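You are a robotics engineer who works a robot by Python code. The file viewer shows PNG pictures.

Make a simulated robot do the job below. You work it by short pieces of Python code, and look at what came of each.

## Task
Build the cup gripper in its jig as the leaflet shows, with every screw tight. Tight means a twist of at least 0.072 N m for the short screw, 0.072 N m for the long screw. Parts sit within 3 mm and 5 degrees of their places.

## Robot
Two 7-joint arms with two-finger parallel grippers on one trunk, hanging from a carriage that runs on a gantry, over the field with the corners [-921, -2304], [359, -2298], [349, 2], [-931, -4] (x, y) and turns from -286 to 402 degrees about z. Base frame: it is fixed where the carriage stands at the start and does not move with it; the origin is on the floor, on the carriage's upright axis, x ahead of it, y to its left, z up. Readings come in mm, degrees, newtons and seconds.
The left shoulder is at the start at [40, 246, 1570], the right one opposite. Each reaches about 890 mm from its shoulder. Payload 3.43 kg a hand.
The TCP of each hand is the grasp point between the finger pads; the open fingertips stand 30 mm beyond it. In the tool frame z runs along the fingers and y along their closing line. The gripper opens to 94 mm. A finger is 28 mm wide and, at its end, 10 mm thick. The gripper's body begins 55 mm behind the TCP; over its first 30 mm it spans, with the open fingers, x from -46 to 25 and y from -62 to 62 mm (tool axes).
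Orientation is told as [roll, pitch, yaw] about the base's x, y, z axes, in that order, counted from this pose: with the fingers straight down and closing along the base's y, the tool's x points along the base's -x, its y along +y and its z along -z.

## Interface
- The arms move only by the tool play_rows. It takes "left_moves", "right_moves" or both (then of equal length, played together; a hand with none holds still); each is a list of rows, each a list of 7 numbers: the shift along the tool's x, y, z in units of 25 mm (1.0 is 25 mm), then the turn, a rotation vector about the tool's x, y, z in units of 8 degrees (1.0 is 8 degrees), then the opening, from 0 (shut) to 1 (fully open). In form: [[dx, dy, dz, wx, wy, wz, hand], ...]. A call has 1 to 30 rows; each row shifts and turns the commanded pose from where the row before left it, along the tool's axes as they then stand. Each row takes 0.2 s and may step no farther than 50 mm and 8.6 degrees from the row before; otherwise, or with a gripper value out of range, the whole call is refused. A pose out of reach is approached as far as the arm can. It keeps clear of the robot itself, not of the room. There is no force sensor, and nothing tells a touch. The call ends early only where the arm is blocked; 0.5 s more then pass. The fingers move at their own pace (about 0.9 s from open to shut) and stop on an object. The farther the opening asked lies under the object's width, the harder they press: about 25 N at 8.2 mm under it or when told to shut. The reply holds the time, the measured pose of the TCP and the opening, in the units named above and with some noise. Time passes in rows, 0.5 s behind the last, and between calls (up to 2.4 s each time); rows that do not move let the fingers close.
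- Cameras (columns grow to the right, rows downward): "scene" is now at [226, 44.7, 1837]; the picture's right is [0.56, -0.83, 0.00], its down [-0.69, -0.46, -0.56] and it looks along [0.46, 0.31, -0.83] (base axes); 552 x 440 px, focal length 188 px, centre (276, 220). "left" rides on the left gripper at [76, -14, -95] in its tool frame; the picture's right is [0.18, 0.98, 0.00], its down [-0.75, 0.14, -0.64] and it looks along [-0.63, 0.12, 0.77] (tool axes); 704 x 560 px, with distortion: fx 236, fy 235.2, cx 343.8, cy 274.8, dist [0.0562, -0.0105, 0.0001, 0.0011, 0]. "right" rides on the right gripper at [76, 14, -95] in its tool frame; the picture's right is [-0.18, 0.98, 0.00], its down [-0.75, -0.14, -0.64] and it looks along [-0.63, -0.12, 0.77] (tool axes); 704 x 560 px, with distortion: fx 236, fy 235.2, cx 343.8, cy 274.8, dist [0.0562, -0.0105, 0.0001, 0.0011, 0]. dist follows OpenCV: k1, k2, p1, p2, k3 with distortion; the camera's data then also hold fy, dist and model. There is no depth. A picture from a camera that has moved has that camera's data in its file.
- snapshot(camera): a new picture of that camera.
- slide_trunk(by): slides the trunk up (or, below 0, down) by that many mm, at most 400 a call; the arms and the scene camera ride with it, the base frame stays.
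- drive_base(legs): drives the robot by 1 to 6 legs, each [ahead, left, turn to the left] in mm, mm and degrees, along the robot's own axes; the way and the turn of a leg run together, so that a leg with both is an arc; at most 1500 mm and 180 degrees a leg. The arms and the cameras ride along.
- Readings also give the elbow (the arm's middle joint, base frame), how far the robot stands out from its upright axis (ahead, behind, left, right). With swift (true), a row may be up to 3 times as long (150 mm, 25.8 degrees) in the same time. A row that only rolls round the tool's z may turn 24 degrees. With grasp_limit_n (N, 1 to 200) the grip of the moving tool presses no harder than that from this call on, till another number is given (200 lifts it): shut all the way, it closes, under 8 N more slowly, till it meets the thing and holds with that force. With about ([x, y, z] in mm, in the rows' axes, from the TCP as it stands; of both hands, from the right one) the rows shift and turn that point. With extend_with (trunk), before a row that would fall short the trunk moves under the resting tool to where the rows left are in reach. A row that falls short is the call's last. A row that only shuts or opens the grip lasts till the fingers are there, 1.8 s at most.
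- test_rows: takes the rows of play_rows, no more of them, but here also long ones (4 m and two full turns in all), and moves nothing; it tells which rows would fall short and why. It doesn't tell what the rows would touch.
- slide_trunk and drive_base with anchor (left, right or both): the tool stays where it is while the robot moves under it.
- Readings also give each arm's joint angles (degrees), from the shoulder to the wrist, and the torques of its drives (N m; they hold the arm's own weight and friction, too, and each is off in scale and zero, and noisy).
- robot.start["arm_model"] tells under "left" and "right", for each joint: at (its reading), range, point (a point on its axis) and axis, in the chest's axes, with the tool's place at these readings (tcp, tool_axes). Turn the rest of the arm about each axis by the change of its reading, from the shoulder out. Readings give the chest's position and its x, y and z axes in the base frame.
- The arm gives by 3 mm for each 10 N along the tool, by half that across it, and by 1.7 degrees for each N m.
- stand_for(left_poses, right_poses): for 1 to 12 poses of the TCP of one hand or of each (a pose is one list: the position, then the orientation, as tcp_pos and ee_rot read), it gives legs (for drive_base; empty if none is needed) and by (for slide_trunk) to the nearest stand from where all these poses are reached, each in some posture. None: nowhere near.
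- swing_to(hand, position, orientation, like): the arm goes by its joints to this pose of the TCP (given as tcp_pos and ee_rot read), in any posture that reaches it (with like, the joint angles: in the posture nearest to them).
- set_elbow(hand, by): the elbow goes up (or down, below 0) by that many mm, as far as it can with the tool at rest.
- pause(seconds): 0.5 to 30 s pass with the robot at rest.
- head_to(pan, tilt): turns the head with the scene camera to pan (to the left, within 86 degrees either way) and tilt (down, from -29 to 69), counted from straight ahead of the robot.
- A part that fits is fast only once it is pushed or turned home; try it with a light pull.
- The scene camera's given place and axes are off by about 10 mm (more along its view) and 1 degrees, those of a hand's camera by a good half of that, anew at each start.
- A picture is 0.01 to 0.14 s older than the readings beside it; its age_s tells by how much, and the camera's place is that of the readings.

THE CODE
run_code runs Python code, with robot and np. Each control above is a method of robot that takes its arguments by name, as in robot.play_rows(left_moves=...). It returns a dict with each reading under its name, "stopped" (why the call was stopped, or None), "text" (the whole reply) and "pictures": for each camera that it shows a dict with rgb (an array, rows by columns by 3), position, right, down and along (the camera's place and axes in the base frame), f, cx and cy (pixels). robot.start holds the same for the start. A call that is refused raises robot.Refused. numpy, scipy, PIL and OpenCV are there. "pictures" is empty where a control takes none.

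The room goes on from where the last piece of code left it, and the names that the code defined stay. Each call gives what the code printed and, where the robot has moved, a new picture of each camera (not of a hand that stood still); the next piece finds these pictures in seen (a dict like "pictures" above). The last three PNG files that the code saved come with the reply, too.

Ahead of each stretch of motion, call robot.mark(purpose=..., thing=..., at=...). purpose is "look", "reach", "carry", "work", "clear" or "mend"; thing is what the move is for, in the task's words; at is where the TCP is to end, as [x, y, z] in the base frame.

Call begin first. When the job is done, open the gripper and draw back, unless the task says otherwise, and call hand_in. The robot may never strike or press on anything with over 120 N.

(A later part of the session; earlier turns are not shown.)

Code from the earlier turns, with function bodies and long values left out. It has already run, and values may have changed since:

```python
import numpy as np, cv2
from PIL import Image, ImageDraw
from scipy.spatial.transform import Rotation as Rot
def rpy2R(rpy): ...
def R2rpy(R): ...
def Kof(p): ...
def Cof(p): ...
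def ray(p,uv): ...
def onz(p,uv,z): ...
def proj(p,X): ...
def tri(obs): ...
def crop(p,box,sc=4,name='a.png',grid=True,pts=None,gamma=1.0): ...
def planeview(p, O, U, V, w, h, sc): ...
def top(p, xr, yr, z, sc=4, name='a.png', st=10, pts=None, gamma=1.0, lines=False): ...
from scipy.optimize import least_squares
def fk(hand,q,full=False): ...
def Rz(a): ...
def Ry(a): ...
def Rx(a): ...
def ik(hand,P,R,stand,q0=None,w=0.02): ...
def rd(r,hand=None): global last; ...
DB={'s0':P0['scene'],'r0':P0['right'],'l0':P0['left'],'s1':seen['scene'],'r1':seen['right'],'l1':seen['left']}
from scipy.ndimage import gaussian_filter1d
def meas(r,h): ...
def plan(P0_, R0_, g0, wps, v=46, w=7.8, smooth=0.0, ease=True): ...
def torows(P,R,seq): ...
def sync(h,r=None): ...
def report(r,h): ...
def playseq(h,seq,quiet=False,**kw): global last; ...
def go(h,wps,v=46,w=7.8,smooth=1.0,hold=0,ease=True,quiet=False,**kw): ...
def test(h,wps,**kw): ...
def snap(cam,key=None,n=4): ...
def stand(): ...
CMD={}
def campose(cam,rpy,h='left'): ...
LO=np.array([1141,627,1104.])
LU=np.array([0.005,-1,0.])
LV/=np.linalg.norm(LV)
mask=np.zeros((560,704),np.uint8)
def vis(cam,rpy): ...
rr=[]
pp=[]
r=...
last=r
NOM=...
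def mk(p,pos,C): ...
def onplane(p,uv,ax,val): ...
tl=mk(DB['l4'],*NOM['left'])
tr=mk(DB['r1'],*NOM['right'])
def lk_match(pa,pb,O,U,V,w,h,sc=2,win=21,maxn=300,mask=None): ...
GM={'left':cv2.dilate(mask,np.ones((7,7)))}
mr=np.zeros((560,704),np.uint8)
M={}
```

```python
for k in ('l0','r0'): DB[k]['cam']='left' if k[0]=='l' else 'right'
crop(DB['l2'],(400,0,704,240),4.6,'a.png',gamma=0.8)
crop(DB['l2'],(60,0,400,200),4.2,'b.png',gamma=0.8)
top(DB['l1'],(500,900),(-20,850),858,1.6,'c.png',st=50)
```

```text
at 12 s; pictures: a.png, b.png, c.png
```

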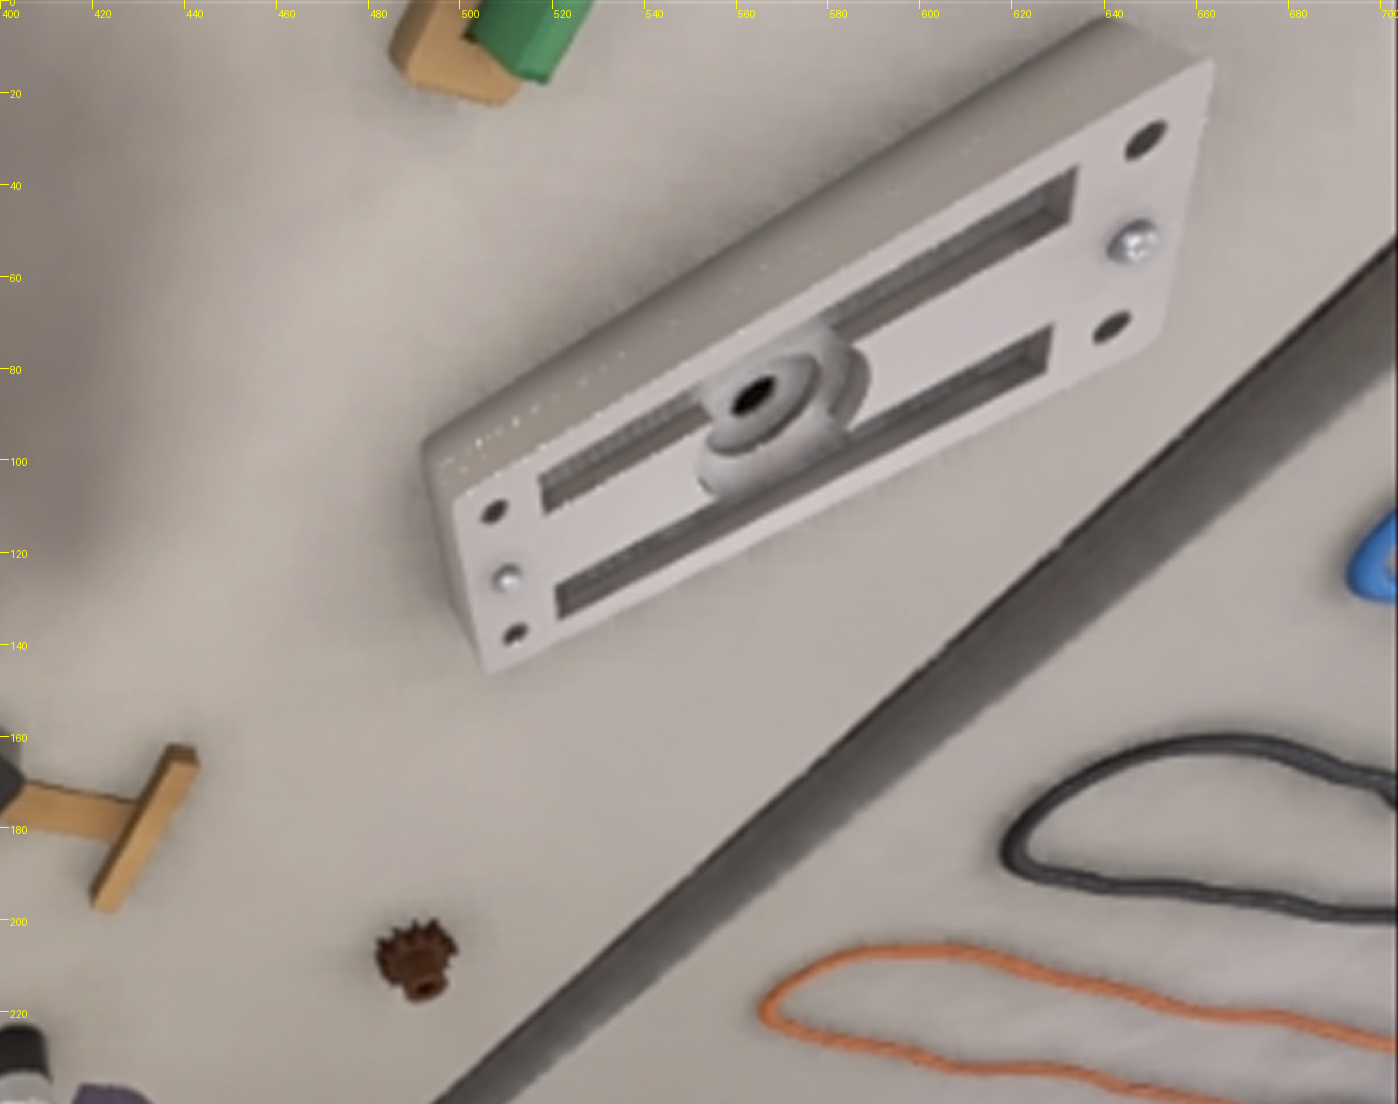

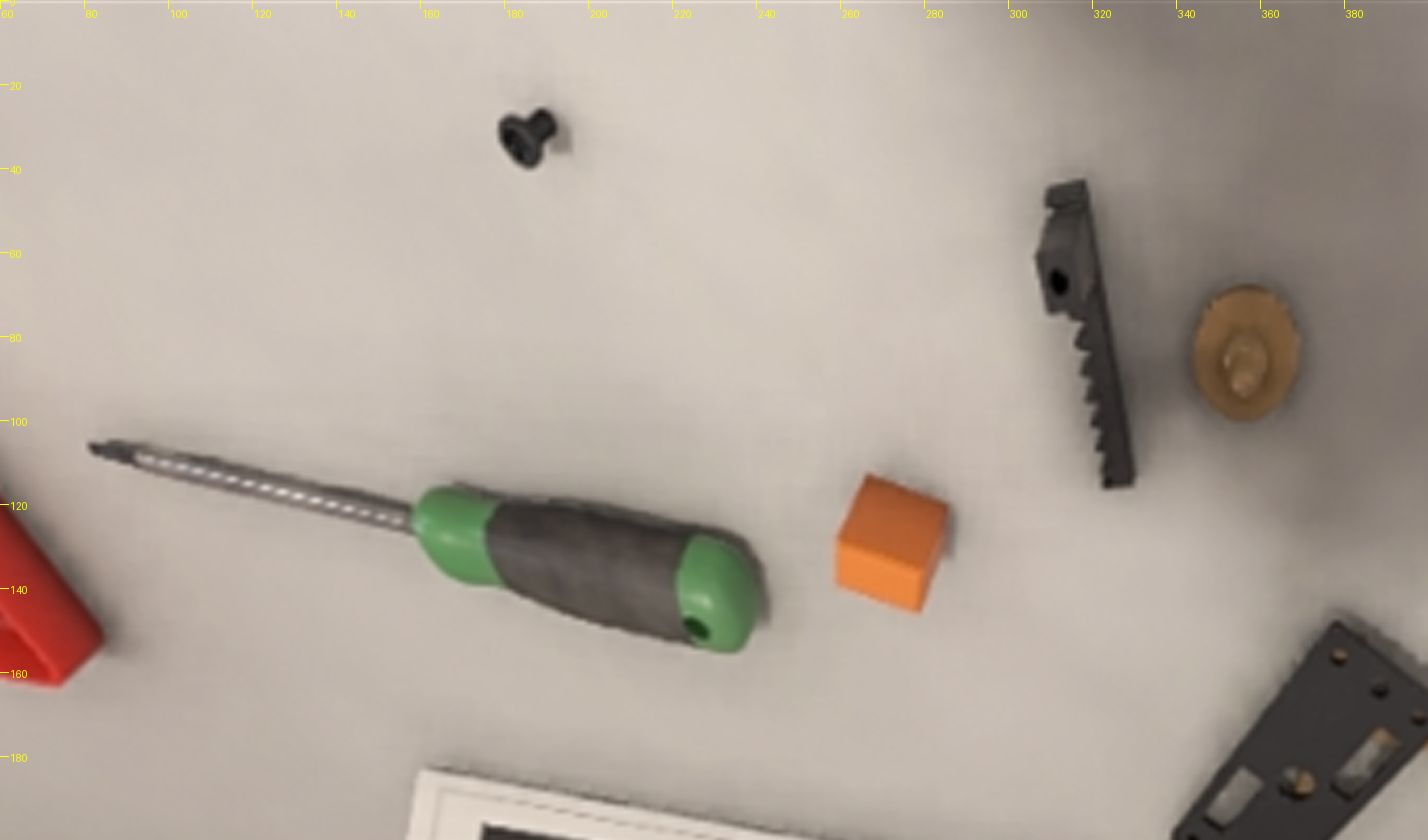

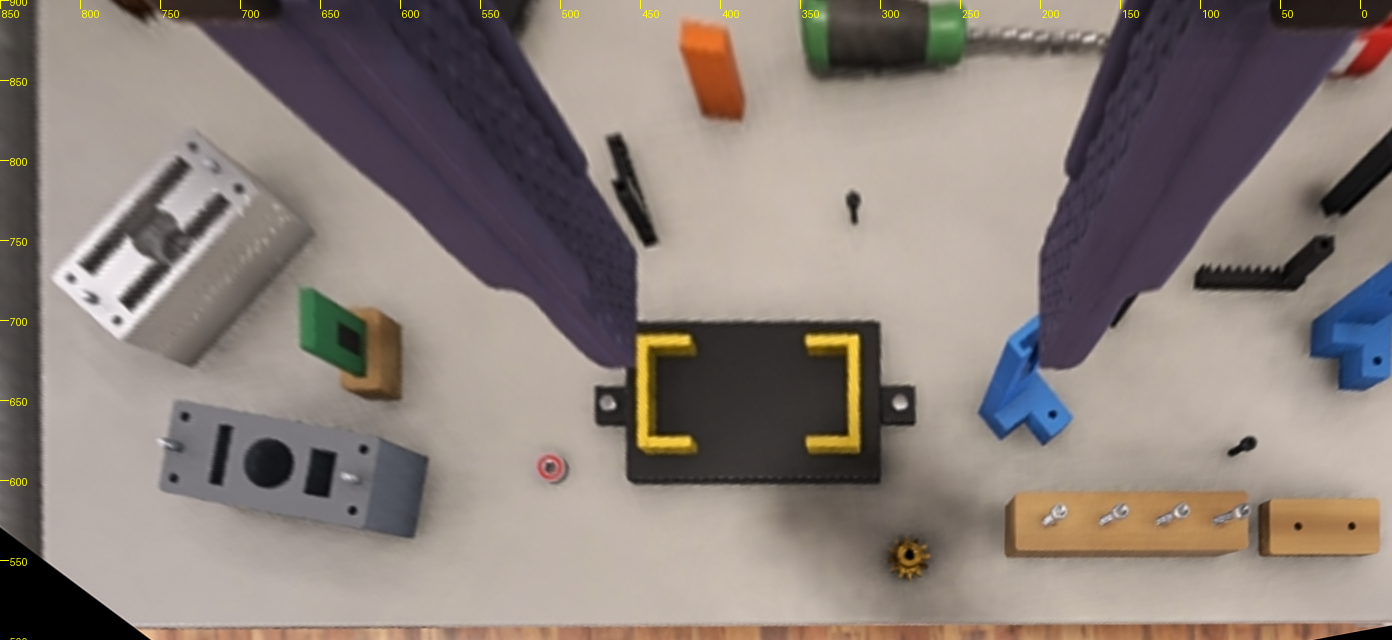

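```python
lib4=r'''
from scipy.sparse import lil_matrix
CHEST=[np.array([336.3,-0.5,1569.7]),0.0]
def toolpose(p):
    h=p['cam'];R=Cof(p)@NOM[h][1].T
    Ps=[p['position']-R@NOM[h][0]];w=[1.]
    if 'meas' in p: Ps.append(p['meas'][0]);w.append(1.)
    if 'Pfk' in p: Ps.append(p['Pfk']);w.append(1.)
    return np.average(Ps,0,w),R
def blob(p,uv,r=5,dark=True,it=2,ch=None):
    g=p['rgb'].astype(float).mean(2) if ch is None else ch
    u,v=uv
    for _ in range(it):
        a=cv2.getRectSubPix(g.astype(np.float32),(2*r+1,2*r+1),(float(u),float(v)))
        yy,xx=np.mgrid[-r:r+1,-r:r+1];rr=np.hypot(xx,yy)
        if not dark: a=-a
        bg=np.median(a[(rr>r-1.2)&(rr<=r+0.3)]);mn=a[rr<=r*0.6].min()
        w=np.clip((bg-a)/(bg-mn+1e-6)-0.25,0,0.5)*(rr<=r+0.3)
        u+=(w*xx).sum()/w.sum();v+=(w*yy).sum()/w.sum()
    return np.array([u,v])
def cam(k):
    p=DB[k] if isinstance(k,str) else k
    h=p['cam'];P,R=p['tool'] if 'tool' in p else toolpose(p)
    return mk(p,P+R@MOUNT[h][0],R@MOUNT[h][1])
def tcam(k):
    p=DB[k] if isinstance(k,str) else k
    return mk(p,*MOUNT[p['cam']])
def ba(OBS,keys,sigp=0.45,sigr=0.05,verbose=True,extra=None,x0e=None):
    names=[n for n in OBS if sum(k in keys for k in OBS[n])>=2]
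    TP={k:toolpose(DB[k]) for k in keys}
    X0=[tri([(cam(k),uv[:2]) for k,uv in OBS[n].items() if k in keys])[0] for n in names]
    nk=len(keys);hs=['left','right']
    x0=np.r_[np.zeros(12),[12,-12,30,25,-62,20,37],np.zeros(6*nk),np.ravel(X0)]
    o1=19;o2=o1+6*nk
    idx={k:[(i,OBS[n][k]) for i,n in enumerate(names) if k in OBS[n]] for k in keys}
    def mounts(x): return {h:(NOM[h][0]+x[6*i:6*i+3],Rot.from_rotvec(np.radians(x[6*i+3:6*i+6])).as_matrix()@NOM[h][1]) for i,h in enumerate(hs)}
    def tool(x,j,k): d=x[o1+6*j:o1+6*j+6]; return TP[k][0]+d[:3],Rot.from_rotvec(np.radians(d[3:])).as_matrix()@TP[k][1]
    def f(x,parts=False):
        Mn=mounts(x);X=x[o2:].reshape(-1,3);out=[];lab=[]
        for j,k in enumerate(keys):
            if not idx[k]: continue
            P,R=tool(x,j,k);m=Mn[DB[k]['cam']];c=mk(DB[k],P+R@m[0],R@m[1])
            uv=np.array([u[:2] for i,u in idx[k]]);sg=np.array([u[2] if len(u)>2 else 0.35 for i,u in idx[k]])
            e=(proj(c,X[[i for i,u in idx[k]]])-uv)
            if parts: lab+= [(k,names[i],ee) for (i,u),ee in zip(idx[k],e)]
            out.append((e/sg[:,None]).ravel())
        a,b,zt,xs,zs,y1,y2=x[12:19]
        for h in hs:
            c=mk(DB['l1'],*Mn[h]);g=46.8 if h=='left' else 47.0
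            Q=[(a,-g,zt),(b,-g,zt),(a,g,zt),(b,g,zt),(xs,-y2,zs),(xs,-y1,zs),(xs,y1,zs),(xs,y2,zs)]
            e=proj(c,Q)-FING[h]; out.append((e/np.array([1,1,1,1,.4,.4,.4,.4])[:,None]).ravel())
            if parts: lab+=[(h,'fing%d'%i,ee) for i,ee in enumerate(e)]
        out.append([(a+b)/0.7,(zt-30)/0.7,(xs-25)/5])
        out.append(x[:12]/np.array([5,5,5,.6,.6,.6]*2))
        out.append(x[o1:o2]/np.ravel([[DB[k].get('sig',sigp)]*3+[sigr]*3 for k in keys]))
        return lab if parts else np.concatenate(out)
    s=least_squares(f,x0,loss='soft_l1',f_scale=2.0,x_scale=1.0,max_nfev=30)
    x=s.x;MOUNT.update(mounts(x))
    for j,k in enumerate(keys): DB[k]['tool']=tool(x,j,k)
    PT.update({n:X for n,X in zip(names,x[o2:].reshape(-1,3))})
    if verbose:
        sd=np.sqrt(np.diag(np.linalg.inv(s.jac.T@s.jac)))
        print('mount L',x[:6],'+-',sd[:6]);print('mount R',x[6:12],'+-',sd[6:12]);print('fing',x[12:19])
        for j,k in enumerate(keys): print(k,x[o1+6*j:o1+6*j+6],len(idx[k]))
        lab=f(x,True);print('rms',np.sqrt(np.mean([e@e for _,_,e in lab])/2))
        for k,n,e in lab:
            if np.hypot(*e)>1.0: print('  big',k,n,e)
    return s
'''
open('lib4.py','w').write(lib4); exec(lib4)
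MOUNT={h:(NOM[h][0].copy(),NOM[h][1].copy()) for h in NOM};PT={}
FING={'left':np.array([(259.8,207.3),(262,246),(418,235.7),(403,268),(188,334),(263.5,341.5),(423,359.5),(484,368)]),
      'right':np.array([(262.3,229.8),(278.7,266),(435,199.7),(432.3,243),(169,382),(243,372.5),(440,353.7),(537.5,346.5)])}
DB['l0']['meas']=meas(robot.start,'left');DB['r0']['meas']=meas(robot.start,'right')
for k in ['l1','l2','l3','l4b','r1']: DB[k]['Pfk']=fk(DB[k]['cam'],DB[k]['q'])[0]+CHEST[0]
DB['l3']['sig']=1.0
OBS={}
def add(n,r=0,dark=True,**kw):
    for k,uv in kw.items():
        OBS.setdefault(n,{})[k]=(blob(DB[k],uv[:2],uv[2] if len(uv)>2 else r,dark) if r else np.array([*uv[:2],0.6]))
add('gh1',4,l1=(514.3,301.3),l2=(507.6,111.2,5));add('gh2',3,l1=(519,311.6),l2=(512,138,4));add('gh3',4,l1=(584,276),l2=(649.3,30.3,7));add('gh4',3,l1=(586.3,288.7),l2=(641.8,71.2,6))
add('bsA',l1=(327,271.3),l2=(184,33.5),r1=(538.5,139));add('bsB',l1=(153,153.5),r1=(335,32),r0=(369.5,272))
add('jbR',6,False,l1=(319.3,204.8),r1=(544,13,10));add('jbL',l1=(434,224.3),r0=(591,249))
add('bfB',4,l1=(99,181),r1=(281,109),r0=(336,295.5,3));add('bfA',4,l1=(253.3,187.5),r1=(453.3,23.7,6),r0=(432.3,270.3,3))
add('w1',5,l1=(69.8,89),r0=(330.3,255.5,3));add('w2',5,l1=(104.8,97),r0=(347.7,253,3))
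add('rkB',r1=(328,157),l1=(146,230.5));add('rkA',l2=(312,67),r1=(680.5,107.5))
add('brg',l1=(468.5,204),r0=(627.3,226))
add('ls1',l1=(143.5,115),r0=(382.7,260));add('ls2',l1=(179,123.5),r0=(402.7,257));add('ls3',l1=(213.7,130.7),r0=(423,254))
add('tip',l2=(81,106.3),r1=(405,230))
add('or1',l2=(259.2,139.3),r1=(588,192));add('or2',l2=(279,145.5),r1=(611,190.5));add('or3',l2=(281,135),r1=(614.7,181))
for a,b in [('l3','l4b'),('l2','l4b'),('l2','l3'),('r1','l4b')]:
    m=lk_match(DB[a],DB[b],LO,LU,LV,420,297,2,31,maxn=25 if a!='r1' else 15); print(a,b,len(m))
    for i,q in enumerate(m): OBS[f'lf{a}{b}{i}']={a:q[0],b:q[1]}
s=ba(OBS,['l1','l2','l3','l4b','r0','r1'])
for n in PT:
    if not n.startswith('lf'): print(n,PT[n])
```

```text
l3 l4b 25
l2 l4b 20
l2 l3 23
r1 l4b 0
mount L [ 1.9   4.81 -2.04  0.39 -0.09 -0.08] +- [0.51 0.28 0.88 0.08 0.13 0.07]
mount R [-6.34 -5.26  6.22  0.05 -0.09 -0.07] +- [0.51 0.28 0.87 0.08 0.13 0.08]
fing [ 13.09 -13.06  29.56  24.45 -62.55  20.96  38.29]
l1 [ 0.02 -0.14 -0.21 -0.02  0.   -0.03] 17
l2 [-0.12  0.53  0.43  0.02 -0.    0.03] 53
l3 [-0.17 -0.23 -1.18  0.01  0.01  0.  ] 48
l4b [-0.06 -0.18  0.04 -0.01 -0.   -0.01] 45
r0 [ 0.18 -0.09 -0.   -0.   -0.01 -0.01] 10
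r1 [ 0.01 -0.01 -0.01 -0.    0.   -0.  ] 11
rms 0.13133546155415574
  big left fing0 [0.78 0.63]
gh1 [762.33 676.67 879.89]
gh2 [786.69 703.2  879.83]
gh3 [686.86 756.57 867.86]
gh4 [710.18 774.24 879.22]
bsA [770.49 319.45 863.27]
bsB [621.28  74.79 862.83]
jbR [650.52 290.14 852.45]
jbL [649.27 475.43 852.98]
bfB [672.77  -4.54 865.13]
bfA [639.43 196.51 864.03]
w1 [572.29   4.55 857.14]
w2 [572.27  38.46 856.97]
rkB [731.94  41.57 879.41]
rkA [763.17 453.32 881.19]
brg [608.79 511.07 852.75]
ls1 [571.27 100.27 896.31]
ls2 [571.26 134.34 896.81]
ls3 [570.81 168.57 896.33]
tip [880.2  147.53 853.59]
or1 [846.97 390.14 889.5 ]
or2 [848.37 415.75 892.19]
or3 [837.06 418.06 887.61]
at 12 s; pictures: none, as the robot has not moved
```

```python
OBS['gh3']['l1']=np.array([584,276,0.6])
print(tri([(cam('l1'),OBS['gh3']['l1'][:2]),(cam('l2'),OBS['gh3']['l2'])]),OBS['gh3'])
crop(DB['l1'],(480,170,640,330),7,'a.png',gamma=0.8)
crop(DB['l4b'],(480,0,704,220),5,'b.png',gamma=0.8)
crop(DB['l2'],(320,140,470,270),8,'c.png',gamma=0.8)
```

```text
(array([685.76, 748.69, 877.97]), [array([-0.2,  0. ]), array([ 0.4, -0.2])]) {'l1': array([584. , 276. ,   0.6]), 'l2': array([648.79,  30.44])}
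at 12 s; pictures: a.png, b.png, c.png
```

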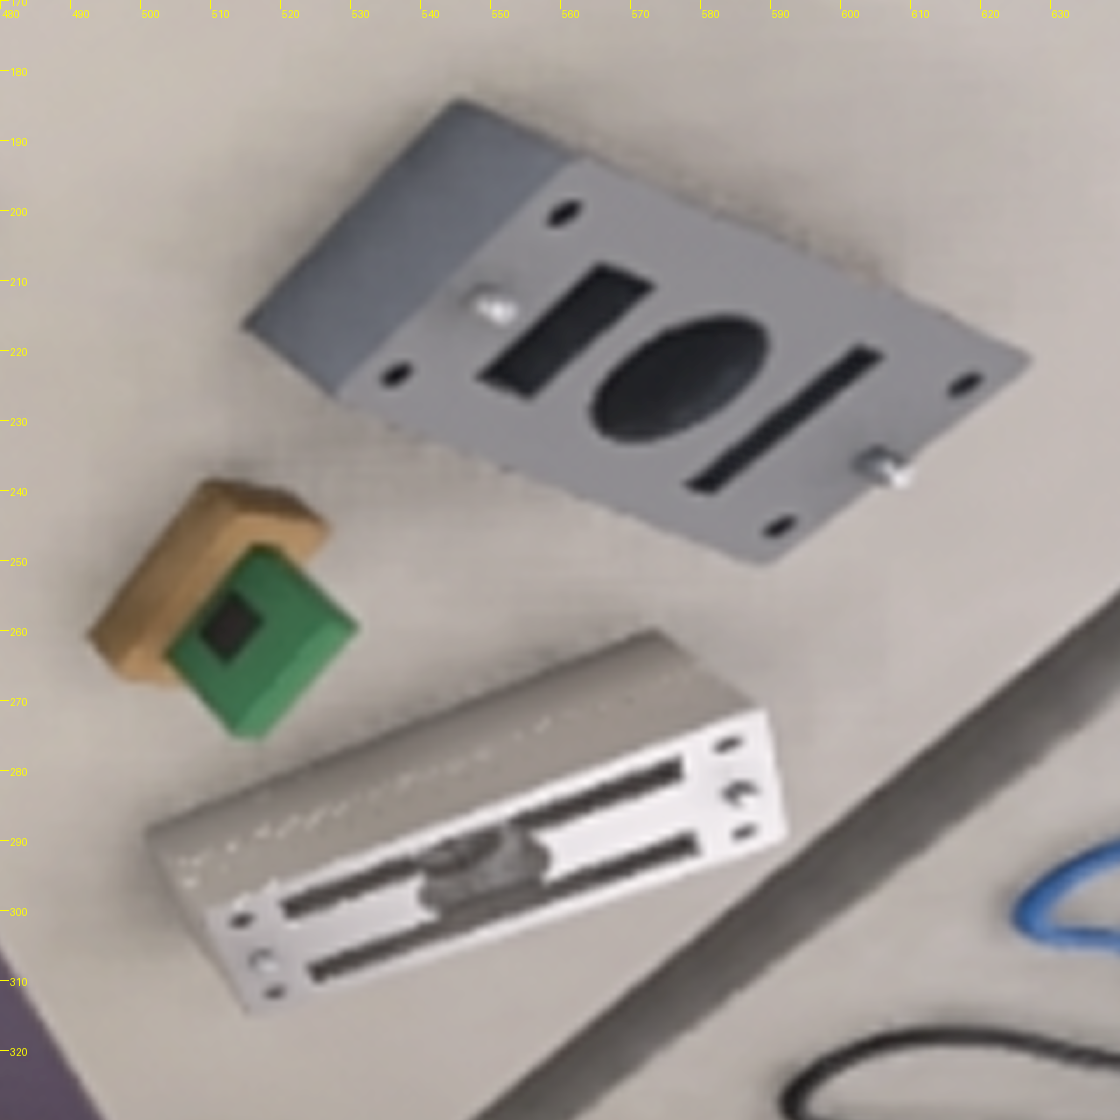

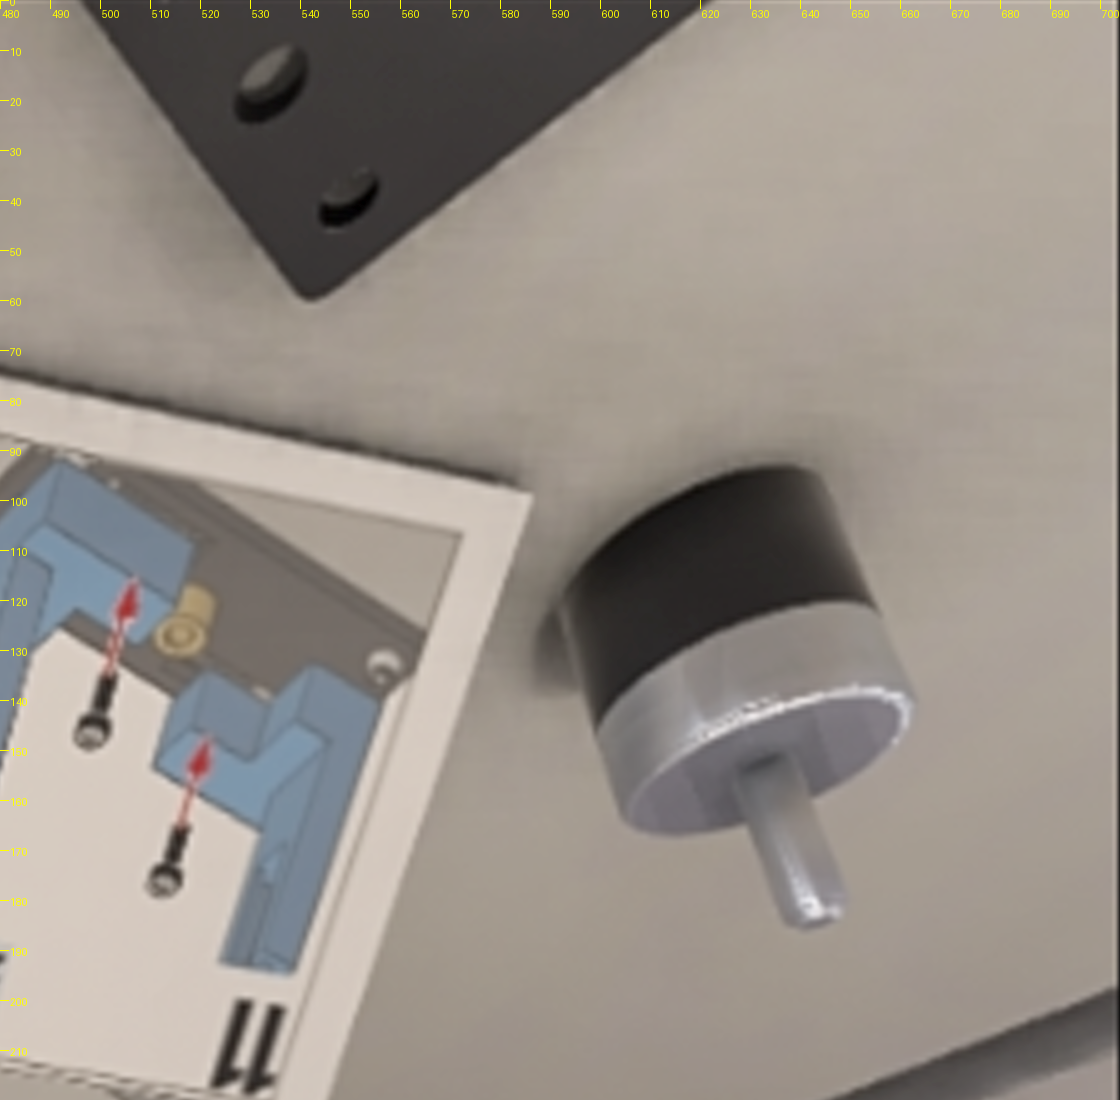

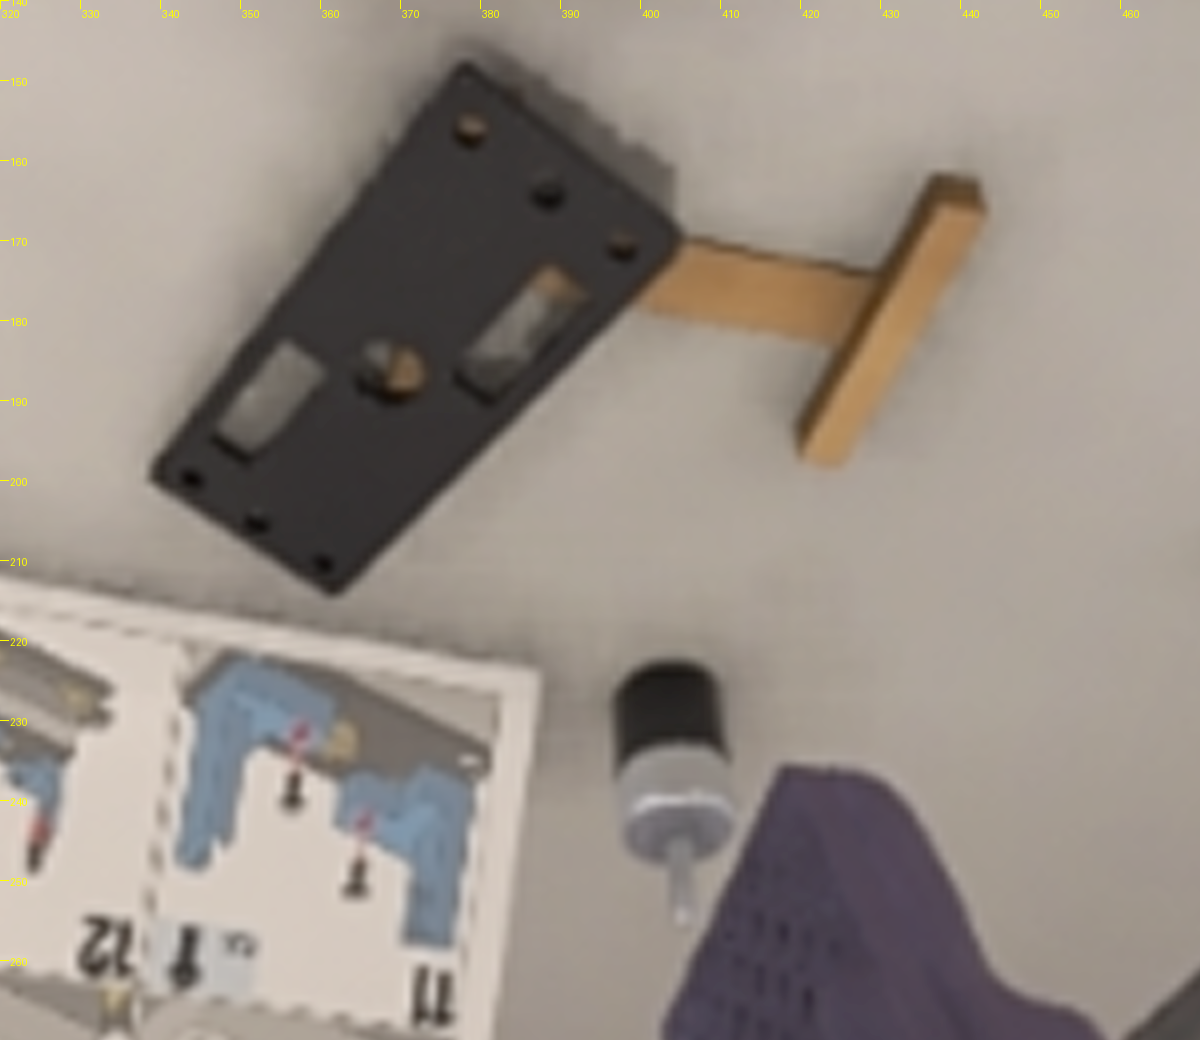

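```python
lib5=r'''
from scipy.ndimage import map_coordinates
# primitives in a part frame
def Box(c,s,edges='all',occ=True): return dict(t='box',c=np.array(c,float),s=np.array(s,float),edges=edges,occ=occ)
def Cyl(c,r,h,parts='tsb',occ=True): return dict(t='cyl',c=np.array(c,float),r=r,h=h,parts=parts,occ=occ)
def Circ(c,r): return dict(t='circ',c=np.array(c,float),r=r)
def Rect(c,a,b): 
    x,y,z=c; return Poly([(x-a/2,y-b/2,z),(x+a/2,y-b/2,z),(x+a/2,y+b/2,z),(x-a/2,y+b/2,z)])
def Poly(pts,closed=True,n=(0,0,1)): return dict(t='poly',p=np.array(pts,float),closed=closed,n=n)
def _seg(a,b,n,m=0.1):
    t=np.linspace(m,1-m,n)[:,None]; return a+(b-a)*t,np.tile((b-a)/(np.linalg.norm(b-a)+1e-9),(n,1))
def samples(prims,o,N=12):
    X=[];T=[];V=[]
    def put(x,t,v): X.append(x);T.append(t);V.append(np.broadcast_to(v,len(x)))
    for q in prims:
        if q['t']=='box':
            c,s=q['c'],q['s']/2
            if q['edges']=='none': continue
            for ax in range(3):
                i,j=[k for k in range(3) if k!=ax]
                for si in(-1,1):
                    for sj in(-1,1):
                        kind='v' if ax==2 else ('t' if sj==1 else 'b')
                        if q['edges']!='all' and kind not in q['edges']: continue
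                        a=c.copy();a[i]+=si*s[i];a[j]+=sj*s[j];b=a.copy();a[ax]-=s[ax];b[ax]+=s[ax]
                        put(*_seg(a,b,N),((o[i]-a[i])*si>0)|((o[j]-a[j])*sj>0))
        elif q['t']=='poly':
            p=q['p'];n=len(p)
            for k in range(n if q['closed'] else n-1): put(*_seg(p[k],p[(k+1)%n],max(4,N*2//3),0.15),True if q['n'] is None else (o-p[0])@np.array(q['n'])>0)
        else:
            c,r=q['c'],q['r'];n=2*N;a=np.arange(n)*2*np.pi/n
            e=np.stack([np.cos(a),np.sin(a),0*a],1);t=np.stack([-np.sin(a),np.cos(a),0*a],1)
            if q['t']=='circ': put(c+r*e,t,o[2]>c[2]);continue
            hz=np.array([0,0,q['h']]);fr=((o-c-r*e)*e).sum(1)>0
            if 't' in q['parts']: put(c+hz+r*e,t,fr|(o[2]>c[2]+q['h']))
            if 'f' in q['parts']: put(c+hz+r*e,t,fr)
            if 'b' in q['parts']: put(c+r*e,t,fr|(o[2]<c[2]))
            if 's' in q['parts']:
                d=(o-c)[:2];D=np.linalg.norm(d);a0=np.arctan2(d[1],d[0]);da=np.arccos(min(1,r/D))
                for sg in(-1,1):
                    b=c+r*np.array([np.cos(a0+sg*da),np.sin(a0+sg*da),0]);put(*_seg(b,b+hz,N),D>r*1.05)
    if not X: return np.zeros((0,3)),np.zeros((0,3)),np.zeros(0,bool)
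    return np.vstack(X),np.vstack(T),np.concatenate(V)
def occluded(prims,o,X,eps=0.35):
    res=np.zeros(len(X),bool);d=X-o
    for q in prims:
        if not q.get('occ'): continue
        if q['t']=='box':
            lo=q['c']-q['s']/2+eps;hi=q['c']+q['s']/2-eps
            with np.errstate(all='ignore'): t1=(lo-o)/d;t2=(hi-o)/d
            tn=np.minimum(t1,t2).max(1);tf=np.maximum(t1,t2).min(1)
        else:
            oc=o-q['c'];r=q['r']-eps
            A=(d[:,:2]**2).sum(1);B=d[:,:2]@oc[:2];C=oc[:2]@oc[:2]-r*r;D=B*B-A*C
            sq=np.sqrt(np.maximum(D,0));z1=(eps-oc[2])/d[:,2];z2=(q['h']-eps-oc[2])/d[:,2]
            tn=np.maximum((-B-sq)/A,np.minimum(z1,z2));tf=np.minimum((-B+sq)/A,np.maximum(z1,z2));tf[D<=0]=-1e9
        res|=(tn<tf)&(tn<1)&(tf>0)
    return res
def fingerprims(gap):
    g=gap/2;out=[Box((-10,0,-85),(70,125,60),'none')]
    for s in(-1,1):
        out+=[Box((0,s*(g+4.6),-12),(29,10.6,85.5),'none'),Box((0,s*(g+10),-25),(32,20,60),'none')]
    return out
def worldsamples(bodies,c,N):
    # bodies: list of (prims,P,R)
    Xs=[];Ts=[];Vs=[];o=c['position']
    for pr,P,R in bodies:
        x,t,v=samples(pr,R.T@(o-P),N);Xs.append(x@R.T+P);Ts.append(t@R.T);Vs.append(v)
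    return np.vstack(Xs),np.vstack(Ts),np.concatenate(Vs)
def visible(bodies,c,X,V,extra=()):
    V=V.copy();o=c['position']
    bs=list(bodies)+list(extra)
    if 'cam' in c:
        R=Cof(c)@MOUNT[c['cam']][1].T;P=o-R@MOUNT[c['cam']][0]
        bs.append((fingerprims(c.get('gap',94)),P,R))
    for pr,P,R in bs: V&=~occluded(pr,R.T@(o-P),(X-P)@R)
    uv=proj(c,X);V&=(uv[:,0]>3)&(uv[:,0]<c['rgb'].shape[1]-4)&(uv[:,1]>3)&(uv[:,1]<c['rgb'].shape[0]-4)&((X-o)@Cof(c)[:,2]>5)
    return V
def edgesearch(c,uv,n,rng,thr=2.5):
    if '_f' not in c: c['_f']=255*(c['rgb'].astype(np.float32)/255)**1.0
    s=np.arange(-rng-1,rng+1.01,0.25);t=np.stack([-n[:,1],n[:,0]],1);prof=0
    for dt in(-0.8,0,0.8):
        pt=uv[:,None]+n[:,None]*s[None,:,None]+t[:,None]*dt
        prof=prof+cv2.remap(c['_f'],pt[...,0].astype(np.float32),pt[...,1].astype(np.float32),cv2.INTER_CUBIC)/3
    g=np.linalg.norm(gaussian_filter1d(prof,2.0,axis=1,order=1),axis=2)*4/1.73
    pk=(g[:,1:-1]>=g[:,:-2])&(g[:,1:-1]>g[:,2:])&(np.abs(s[1:-1])<=rng)
    sc=np.where(pk,np.sqrt(g[:,1:-1])*np.exp(-0.5*(s[1:-1]/(rng*0.9))**2),0)
    j=sc.argmax(1)+1;i=np.arange(len(j));a,b,d=g[i,j-1],g[i,j],g[i,j+1]
    off=s[j]+0.25*0.5*(a-d)/(a-2*b+d-1e-9)
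    return off,(sc.max(1)>0)&(b>thr),b
def fit(model,par,free,cams,rngs=(4,3,2,1.5,1.2),N=12,extra=(),verbose=True,thr=2.5):
    # model(par)->bodies ; free: {name:sigma prior}
    par=dict(par);names=list(free);p0=np.array([par[n] for n in names],float);x=p0.copy();sg=np.array([free[n] for n in names],float)
    def B(x): q=dict(par);q.update(zip(names,x));return model(q)
    for rng in rngs:
        data=[];bs=B(x)
        for c in cams:
            X,T,V=worldsamples(bs,c,N);V=visible(bs,c,X,V,extra)
            idx=np.where(V)[0]
            if len(idx)==0: continue
            uv=proj(c,X[idx]);t=proj(c,X[idx]+0.1*T[idx])-uv;t/=np.linalg.norm(t,axis=1)[:,None]+1e-12;n=np.stack([-t[:,1],t[:,0]],1)
            off,ok,st=edgesearch(c,uv,n,rng,thr)
            data.append((c,idx[ok],(uv+n*off[:,None])[ok],n[ok],np.minimum(1,st[ok]/10.)**0.5))
        def f(x):
            bs=B(x);out=[]
            for c,idx,q,n,w in data:
                if len(idx): out.append(((proj(c,worldsamples(bs,c,N)[0][idx])-q)*n).sum(1)*w/0.5)
            return np.concatenate(out+[(x-p0)/sg])
        s=least_squares(f,x,loss='cauchy',f_scale=max(1.0,rng/1.5),max_nfev=12,diff_step=None,x_scale=1.0);x=s.x
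    par.update(zip(names,x))
    if verbose:
        sd=np.sqrt(np.diag(np.linalg.pinv(s.jac.T@s.jac)));e=s.fun[:-len(x)]*0.5
        print(' '.join(f'{n}={v:.2f}({d:.2f})' for n,v,d in zip(names,x,sd)),f'| n={[len(d[1]) for d in data]} med={np.median(np.abs(e)):.2f}')
    return par
def overlay(c,bodies,name='a.png',size=900,pad=14,gamma=0.8,box=None,N=14,extra=(),flip=False):
    X,T,V=worldsamples(bodies,c,N);V=visible(bodies,c,X,V,extra);uv=proj(c,X[V])
    if box is None:
        lo=np.maximum(uv.min(0)-pad,0);hi=np.minimum(uv.max(0)+pad,c['rgb'].shape[1::-1]);box=(*np.floor(lo),*np.ceil(hi))
    sc=size/max(box[2]-box[0],box[3]-box[1]);im=crop(c,box,sc,None,gamma=gamma);d=ImageDraw.Draw(im)
    for u,v in uv:
        x=(u-box[0])*sc;y=(v-box[1])*sc;d.ellipse([x-1,y-1,x+1,y+1],fill=(0,255,0))
    if name: im.save(name)
    return im
def side(ims,name='a.png'):
    W=sum(i.width for i in ims);H=max(i.height for i in ims);o=Image.new('RGB',(W,H));x=0
    for i in ims: o.paste(i,(x,0));x+=i.width
    o.save(name)
def pose(q,pre=''):
    return np.array([q[pre+'x'],q[pre+'y'],q[pre+'z']]),Rot.from_euler('xyz',[q.get(pre+'rx',0),q.get(pre+'ry',0),0],degrees=True).as_matrix()@Rz(q.get(pre+'a',0))
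'''
open('lib5.py','w').write(lib5); exec(lib5)
c1,c2,c4,cr1,cr0=[cam(k) for k in('l1','l2','l4b','r1','r0')]
# motor
print(tri([(c2,(405.3,255)),(c4,(642.3,182))]),tri([(c2,(404.8,243.5)),(c4,(633.7,152))]))
# cover holes
print('cover',tri([(c2,(360.4,210.3)),(c4,(549.7,39.7))]),tri([(c2,(352,205.2)),(c4,(534.3,16.7))]))
for z in (879,):
    for uv in [(560.5,200.3),(536.5,223.3),(617.7,224.7),(591.3,245.2),(577,224)]: print(onz(c1,uv,z))
for uv in [(545.5,183.7),(514,216.5)]: print([onz(c1,uv,z) for z in (843,845,847)])
for uv in [(562.5,192.5),(527.5,227)]: print([onz(c1,uv,z) for z in (877,879,881)])
for uv in [(492,96),(642,3)]: print([onz(c2,uv,z) for z in (843,845,847)])
for uv in [(498.5,108),(664,13),(652,73),(506,146.5)]: print(onz(c2,uv,879.5))
side([crop(c1,(300,160,450,260),5,None,gamma=0.7),crop(cr1,(520,0,704,100),4,None,gamma=0.7)])
```

```text
(array([992.59, 648.6 , 920.34]), [array([-0. , -0.2]), array([-0.2,  0.7])]) (array([991.87, 649.29, 892.9 ]), [array([-0. , -0.1]), array([-0.1,  0.3])])
cover (array([959.76, 551.79, 858.86]), [array([-0., -0.]), array([0. , 0.2])]) (array([952.83, 534.27, 857.42]), [array([-0., -0.]), array([0., 0.])])
[574.95 611.18 879.  ]
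[610.71 604.69 879.  ]
[593.48 714.65 879.  ]
[629.72 708.48 879.  ]
[602.06 659.95 879.  ]
[array([565.72, 607.  , 843.  ]), array([565.32, 605.29, 845.  ]), array([564.93, 603.57, 847.  ])]
[array([618.98, 596.93, 843.  ]), array([618.29, 595.28, 845.  ]), array([617.6 , 593.62, 847.  ])]
[array([565.64, 607.48, 877.  ]), array([565.21, 605.58, 879.  ]), array([564.78, 603.69, 881.  ])]
[array([619.  , 598.31, 877.  ]), array([618.23, 596.47, 879.  ]), array([617.47, 594.63, 881.  ])]
[array([763.4 , 668.46, 843.  ]), array([762.8 , 667.46, 845.  ]), array([762.19, 666.46, 847.  ])]
[array([675.22, 749.61, 843.  ]), array([675.11, 748.16, 845.  ]), array([675.01, 746.7 , 847.  ])]
[761.29 665.04 879.5 ]
[674.83 746.87 879.5 ]
[709.74 784.95 879.5 ]
[797.66 704.61 879.5 ]
at 12 s; pictures: a.png
```

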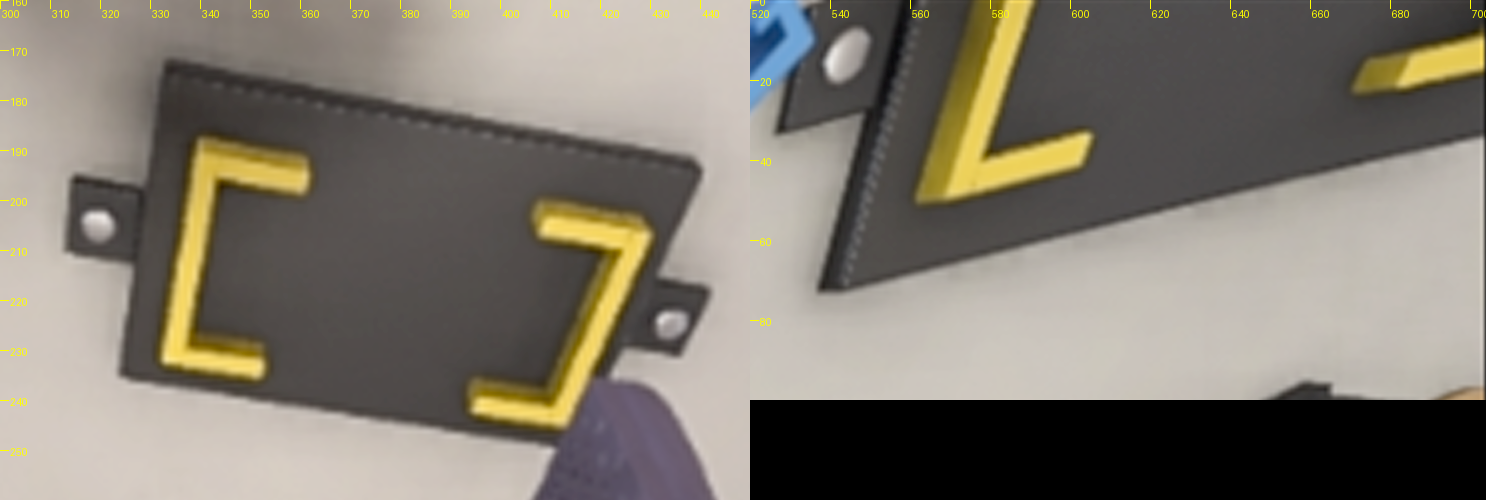

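```python
def m_jig(q):
    P,R=pose(q,'j');t=q['jt'];h=q['jh'];a=q['ja_']/2;b=q['jb_']/2;w=q['jw'];l=q['jl']
    pr=[Box((0,0,t/2),(q['jL'],q['jW'],t))]
    for s in(-1,1):
        pr.append(Poly([(s*(a+w),b+w,t+h),(s*(a+w-l),b+w,t+h),(s*(a+w-l),b,t+h),(s*a,b,t+h),(s*a,-b,t+h),(s*(a+w-l),-b,t+h),(s*(a+w-l),-b-w,t+h),(s*(a+w),-b-w,t+h)]))
        pr.append(Box((s*(a+w/2),0,t+h/2),(w,2*(b+w),h),'b'))
        for u in(-1,1): pr.append(Box((s*(a+w-l/2),u*(b+w/2),t+h/2),(l,w,h),'b'))
    return [(pr,P,R)]
def base_pr(q):
    H=q['bH']
    pr=[Box((0,0,H/2),(q['L'],q['W'],H),'tb'),Circ((0,0,H),q['mr']),Rect((q['batx'],0,H),q['bata'],q['batb']),Rect((q['pcx'],0,H),q['pca'],q['pcb'])]
    pr+=[Circ((s*q['hx'],u*q['hy'],H),q['hr']) for s in(-1,1) for u in(-1,1)]
    return pr
def m_base(q): return [(base_pr(q),*pose(q,'b'))]
def gh_pr(q):
    H=q['gH'];a=q['sl']/2;y0=q['s0'];y1=q['s1'];r=q['gr']
    pr=[Box((0,0,H/2),(q['L'],q['W'],H),'tb')]
    for u in(-1,1):
        pr.append(Poly([(-15,u*y1,H),(-a,u*y1,H),(-a,u*y0,H),(-15,u*y0,H)],False));pr.append(Poly([(15,u*y1,H),(a,u*y1,H),(a,u*y0,H),(15,u*y0,H)],False))
    pr+=[Circ((s*q['hx'],u*q['hy'],H),q['ghr']) for s in(-1,1) for u in(-1,1)]
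    return pr
def m_gh(q): return [(gh_pr(q),*pose(q,'g'))]
def motor_pr(q): return [Cyl((0,0,0),q['mR'],q['mH']),Cyl((0,0,q['mH']),q['sR'],q['sH'],'s')]
def m_motor(q): return [(motor_pr(q),*pose(q,'m'))]
Q=dict(jx=650,jy=382.8,jz=845,ja=90.4,jt=8,jh=10,ja_=122,jb_=56,jw=7,jl=35,jL=160,jW=100,
 L=120,W=54,bH=34,mr=14.5,batx=-30,bata=14,batb=28,pcx=28,pca=7,pcb=35,hx=52.5,hy=18.2,hr=2.6,bx=602.1,by=659.8,bz=845,ba=79.9,
 gH=34.5,sl=88,s0=9,s1=19,gr=15,ghr=2.8,gx=736,gy=726,gz=845,ga=137,mx=992,my=649,mz=845,mR=14,mH=48,sR=3,sH=27)
Q=fit(m_jig,Q,dict(jx=5,jy=5,jz=3,ja=3,jt=3,jh=3,ja_=5,jb_=5,jw=2,jl=4,jL=5,jW=5),[c1,cr1,cr0])
Q=fit(m_gh,Q,dict(gx=5,gy=5,gz=3,ga=3,gH=3,sl=4,s0=2,s1=2,ghr=.5,L=3,W=3,hx=1,hy=1),[c1,c2])
Q=fit(m_base,Q,dict(bx=5,by=5,bz=2,ba=3,bH=3,mr=2,batx=3,bata=3,batb=3,pcx=3,pca=2,pcb=3,hr=.5),[c1])
Q=fit(m_motor,Q,dict(mx=3,my=3,mz=3,mR=2,mH=3,sR=1),[c2,c4])
side([overlay(c1,m_jig(Q),None,700),overlay(cr1,m_jig(Q),None,700)],'a.png')
side([overlay(c1,m_base(Q),None,700),overlay(c2,m_gh(Q),None,700)],'b.png')
side([overlay(c4,m_motor(Q),None,600),overlay(c2,m_motor(Q),None,600)],'c.png')
```

```text
jx=650.55(0.07) jy=382.71(0.09) jz=846.90(0.39) ja=90.26(0.05) jt=11.31(0.40) jh=11.52(0.16) ja_=121.19(0.20) jb_=55.20(0.18) jw=6.13(0.11) jl=31.72(0.13) jL=159.23(0.26) jW=99.03(0.18) | n=[368, 126, 117] med=0.14
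gx=736.34(0.07) gy=725.46(0.16) gz=846.48(0.32) ga=137.47(0.06) gH=32.94(0.28) sl=86.06(0.14) s0=10.03(0.11) s1=20.86(0.11) ghr=2.57(0.04) L=120.33(0.19) W=54.17(0.24) hx=52.10(0.07) hy=18.08(0.07) | n=[262, 264] med=0.10
bx=601.41(0.20) by=656.54(0.64) bz=847.84(0.81) ba=79.83(0.09) bH=34.25(0.37) mr=14.32(0.15) batx=-30.05(0.26) bata=14.43(0.47) batb=26.86(0.32) pcx=28.03(0.28) pca=7.38(0.50) pcb=35.06(0.34) hr=2.45(0.08) | n=[254] med=0.06
mx=992.48(0.15) my=649.09(0.26) mz=849.06(0.35) mR=13.61(0.07) mH=44.15(0.29) sR=3.01(0.05) | n=[81, 82] med=0.21
at 12 s; pictures: a.png, b.png, c.png
```

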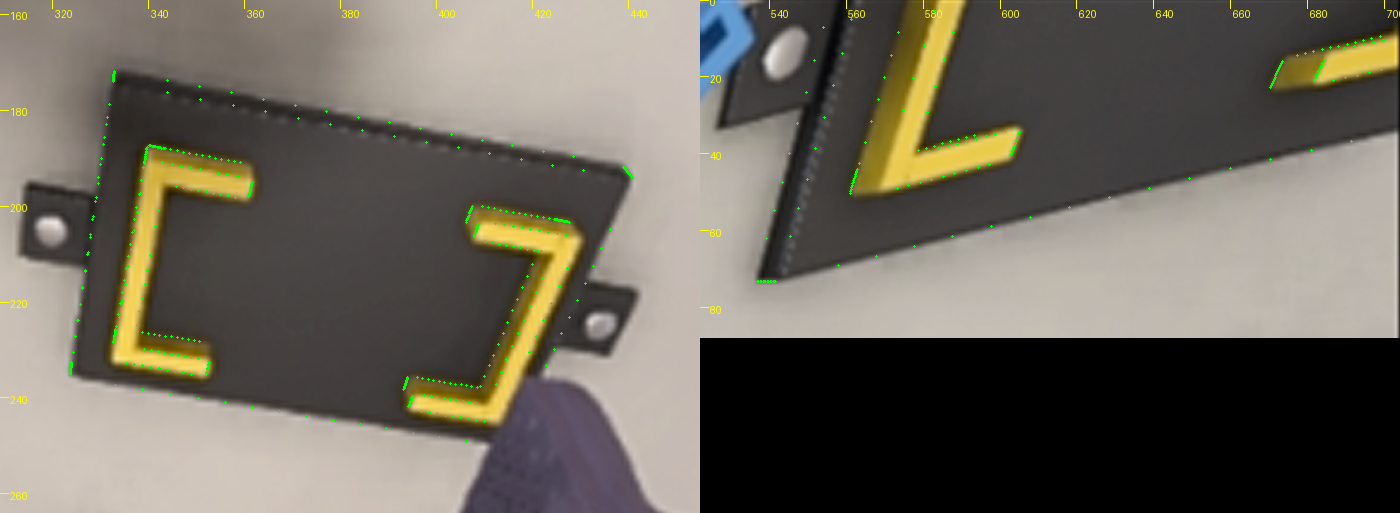

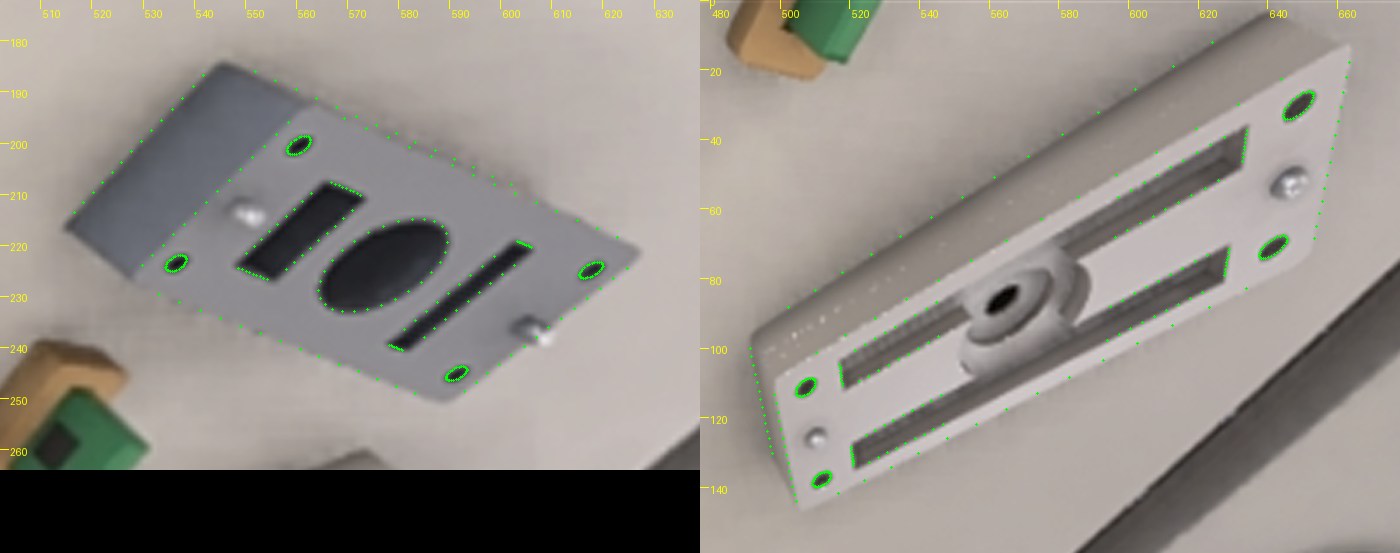

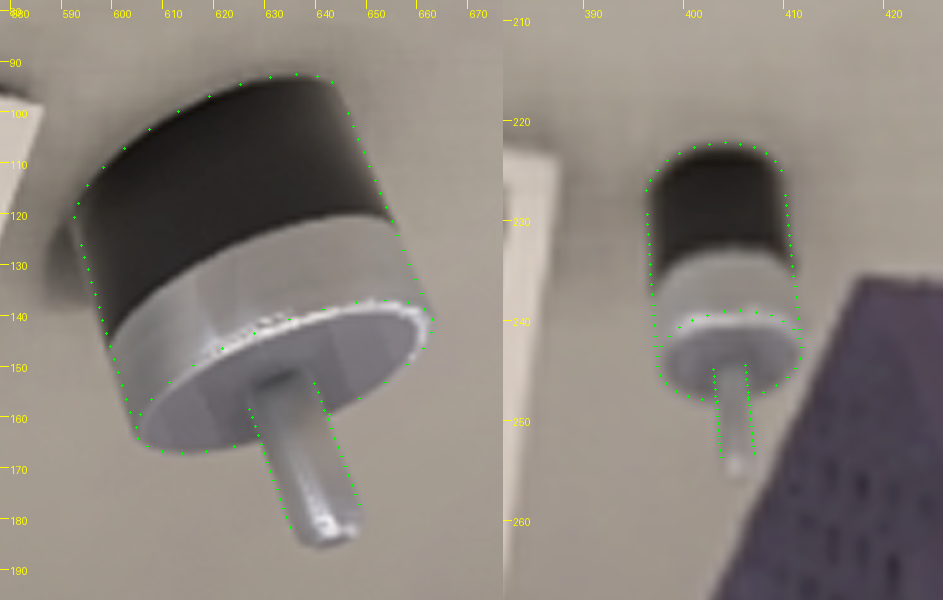

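```python
lib6=r'''
def go2(wl,wr,smooth=1.0,hold=0,vl=46,vr=46,**kw):
    global last
    S={'left':plan(*CMD['left'],wl,v=vl,smooth=smooth),'right':plan(*CMD['right'],wr,v=vr,smooth=smooth)}
    n=max(len(s) for s in S.values())+hold
    for h in S: S[h]+=[S[h][-1]]*(n-len(S[h]))
    for i in range(0,n,30):
        r=robot.play_rows(**{h+'_moves':torows(CMD[h][0],CMD[h][1],S[h][i:i+30]) for h in S},**kw);last=r
        for h in S: e=S[h][i:i+30][-1];CMD[h]=[e[0].copy(),e[1].copy(),e[2]]
        if r['stopped']: print('STOPPED',r['text']);raise RuntimeError('stopped')
    for h in S: report(r,h)
    return r
def Y(yaw,pitch=0,roll=0): return rpy2R([roll,pitch,yaw])
def shot(h,key,n=4):
    p=snap(h,key,n);F=fk(h,p['q']);p['Pfk']=Rz(CHEST[1])@F[0]+CHEST[0];return cam(p)
'''
open('lib6.py','w').write(lib6); exec(lib6)
st=(336.3,-0.5,1320,0);q0=[11.5,10,44,102,12,-94,-56]
for P,yaw in [((601,657,885),79.8),((601,657,885),-100.2),((650,383,897),-89.7),((650,383,897),90.3)]:
    q,e=ik('left',P,Y(yaw),st,q0);print(P,yaw,q,round(e,1),fk('left',q,True)[2][3]+st[:3])
q,e=ik('right',(700,-230,1020),Y(0,-20),st);print(q,e,fk('right',q,True)[2][3]+st[:3])
test('left',[((800,600,1020),Y(40,-10),None),((601,657,990),Y(79.8),None)])
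test('right',[((700,-230,1020),Y(0,-20),None)])
```

```text
(601, 657, 885) 79.8 [   1.28   18.82   47.21   90.12   38.6  -108.96   -6.21] 0.0 [ 404.49  376.68 1007.26]
(601, 657, 885) -100.2 [  13.47   10.99   71.11   91.04  -30.89 -108.2  -141.8 ] 0.0 [ 462.26  339.28 1004.38]
(650, 383, 897) -89.7 [  -7.86  -10.57   32.14  123.79  -12.52 -111.95 -111.42] 0.0 [356.51 199.86 983.45]
(650, 383, 897) 90.3 [ -15.02    8.45   12.68  123.25   30.02 -113.     52.02] 0.0 [319.13 302.24 989.4 ]
[  -5.39   23.45  -19.61  142.     30.52 -112.56   -0.34] 0.1396576161153566 [ 376.05 -371.87 1003.63]
13 rows: every row is in reach
9 rows: every row is in reach
at 12 s; pictures: scene
```

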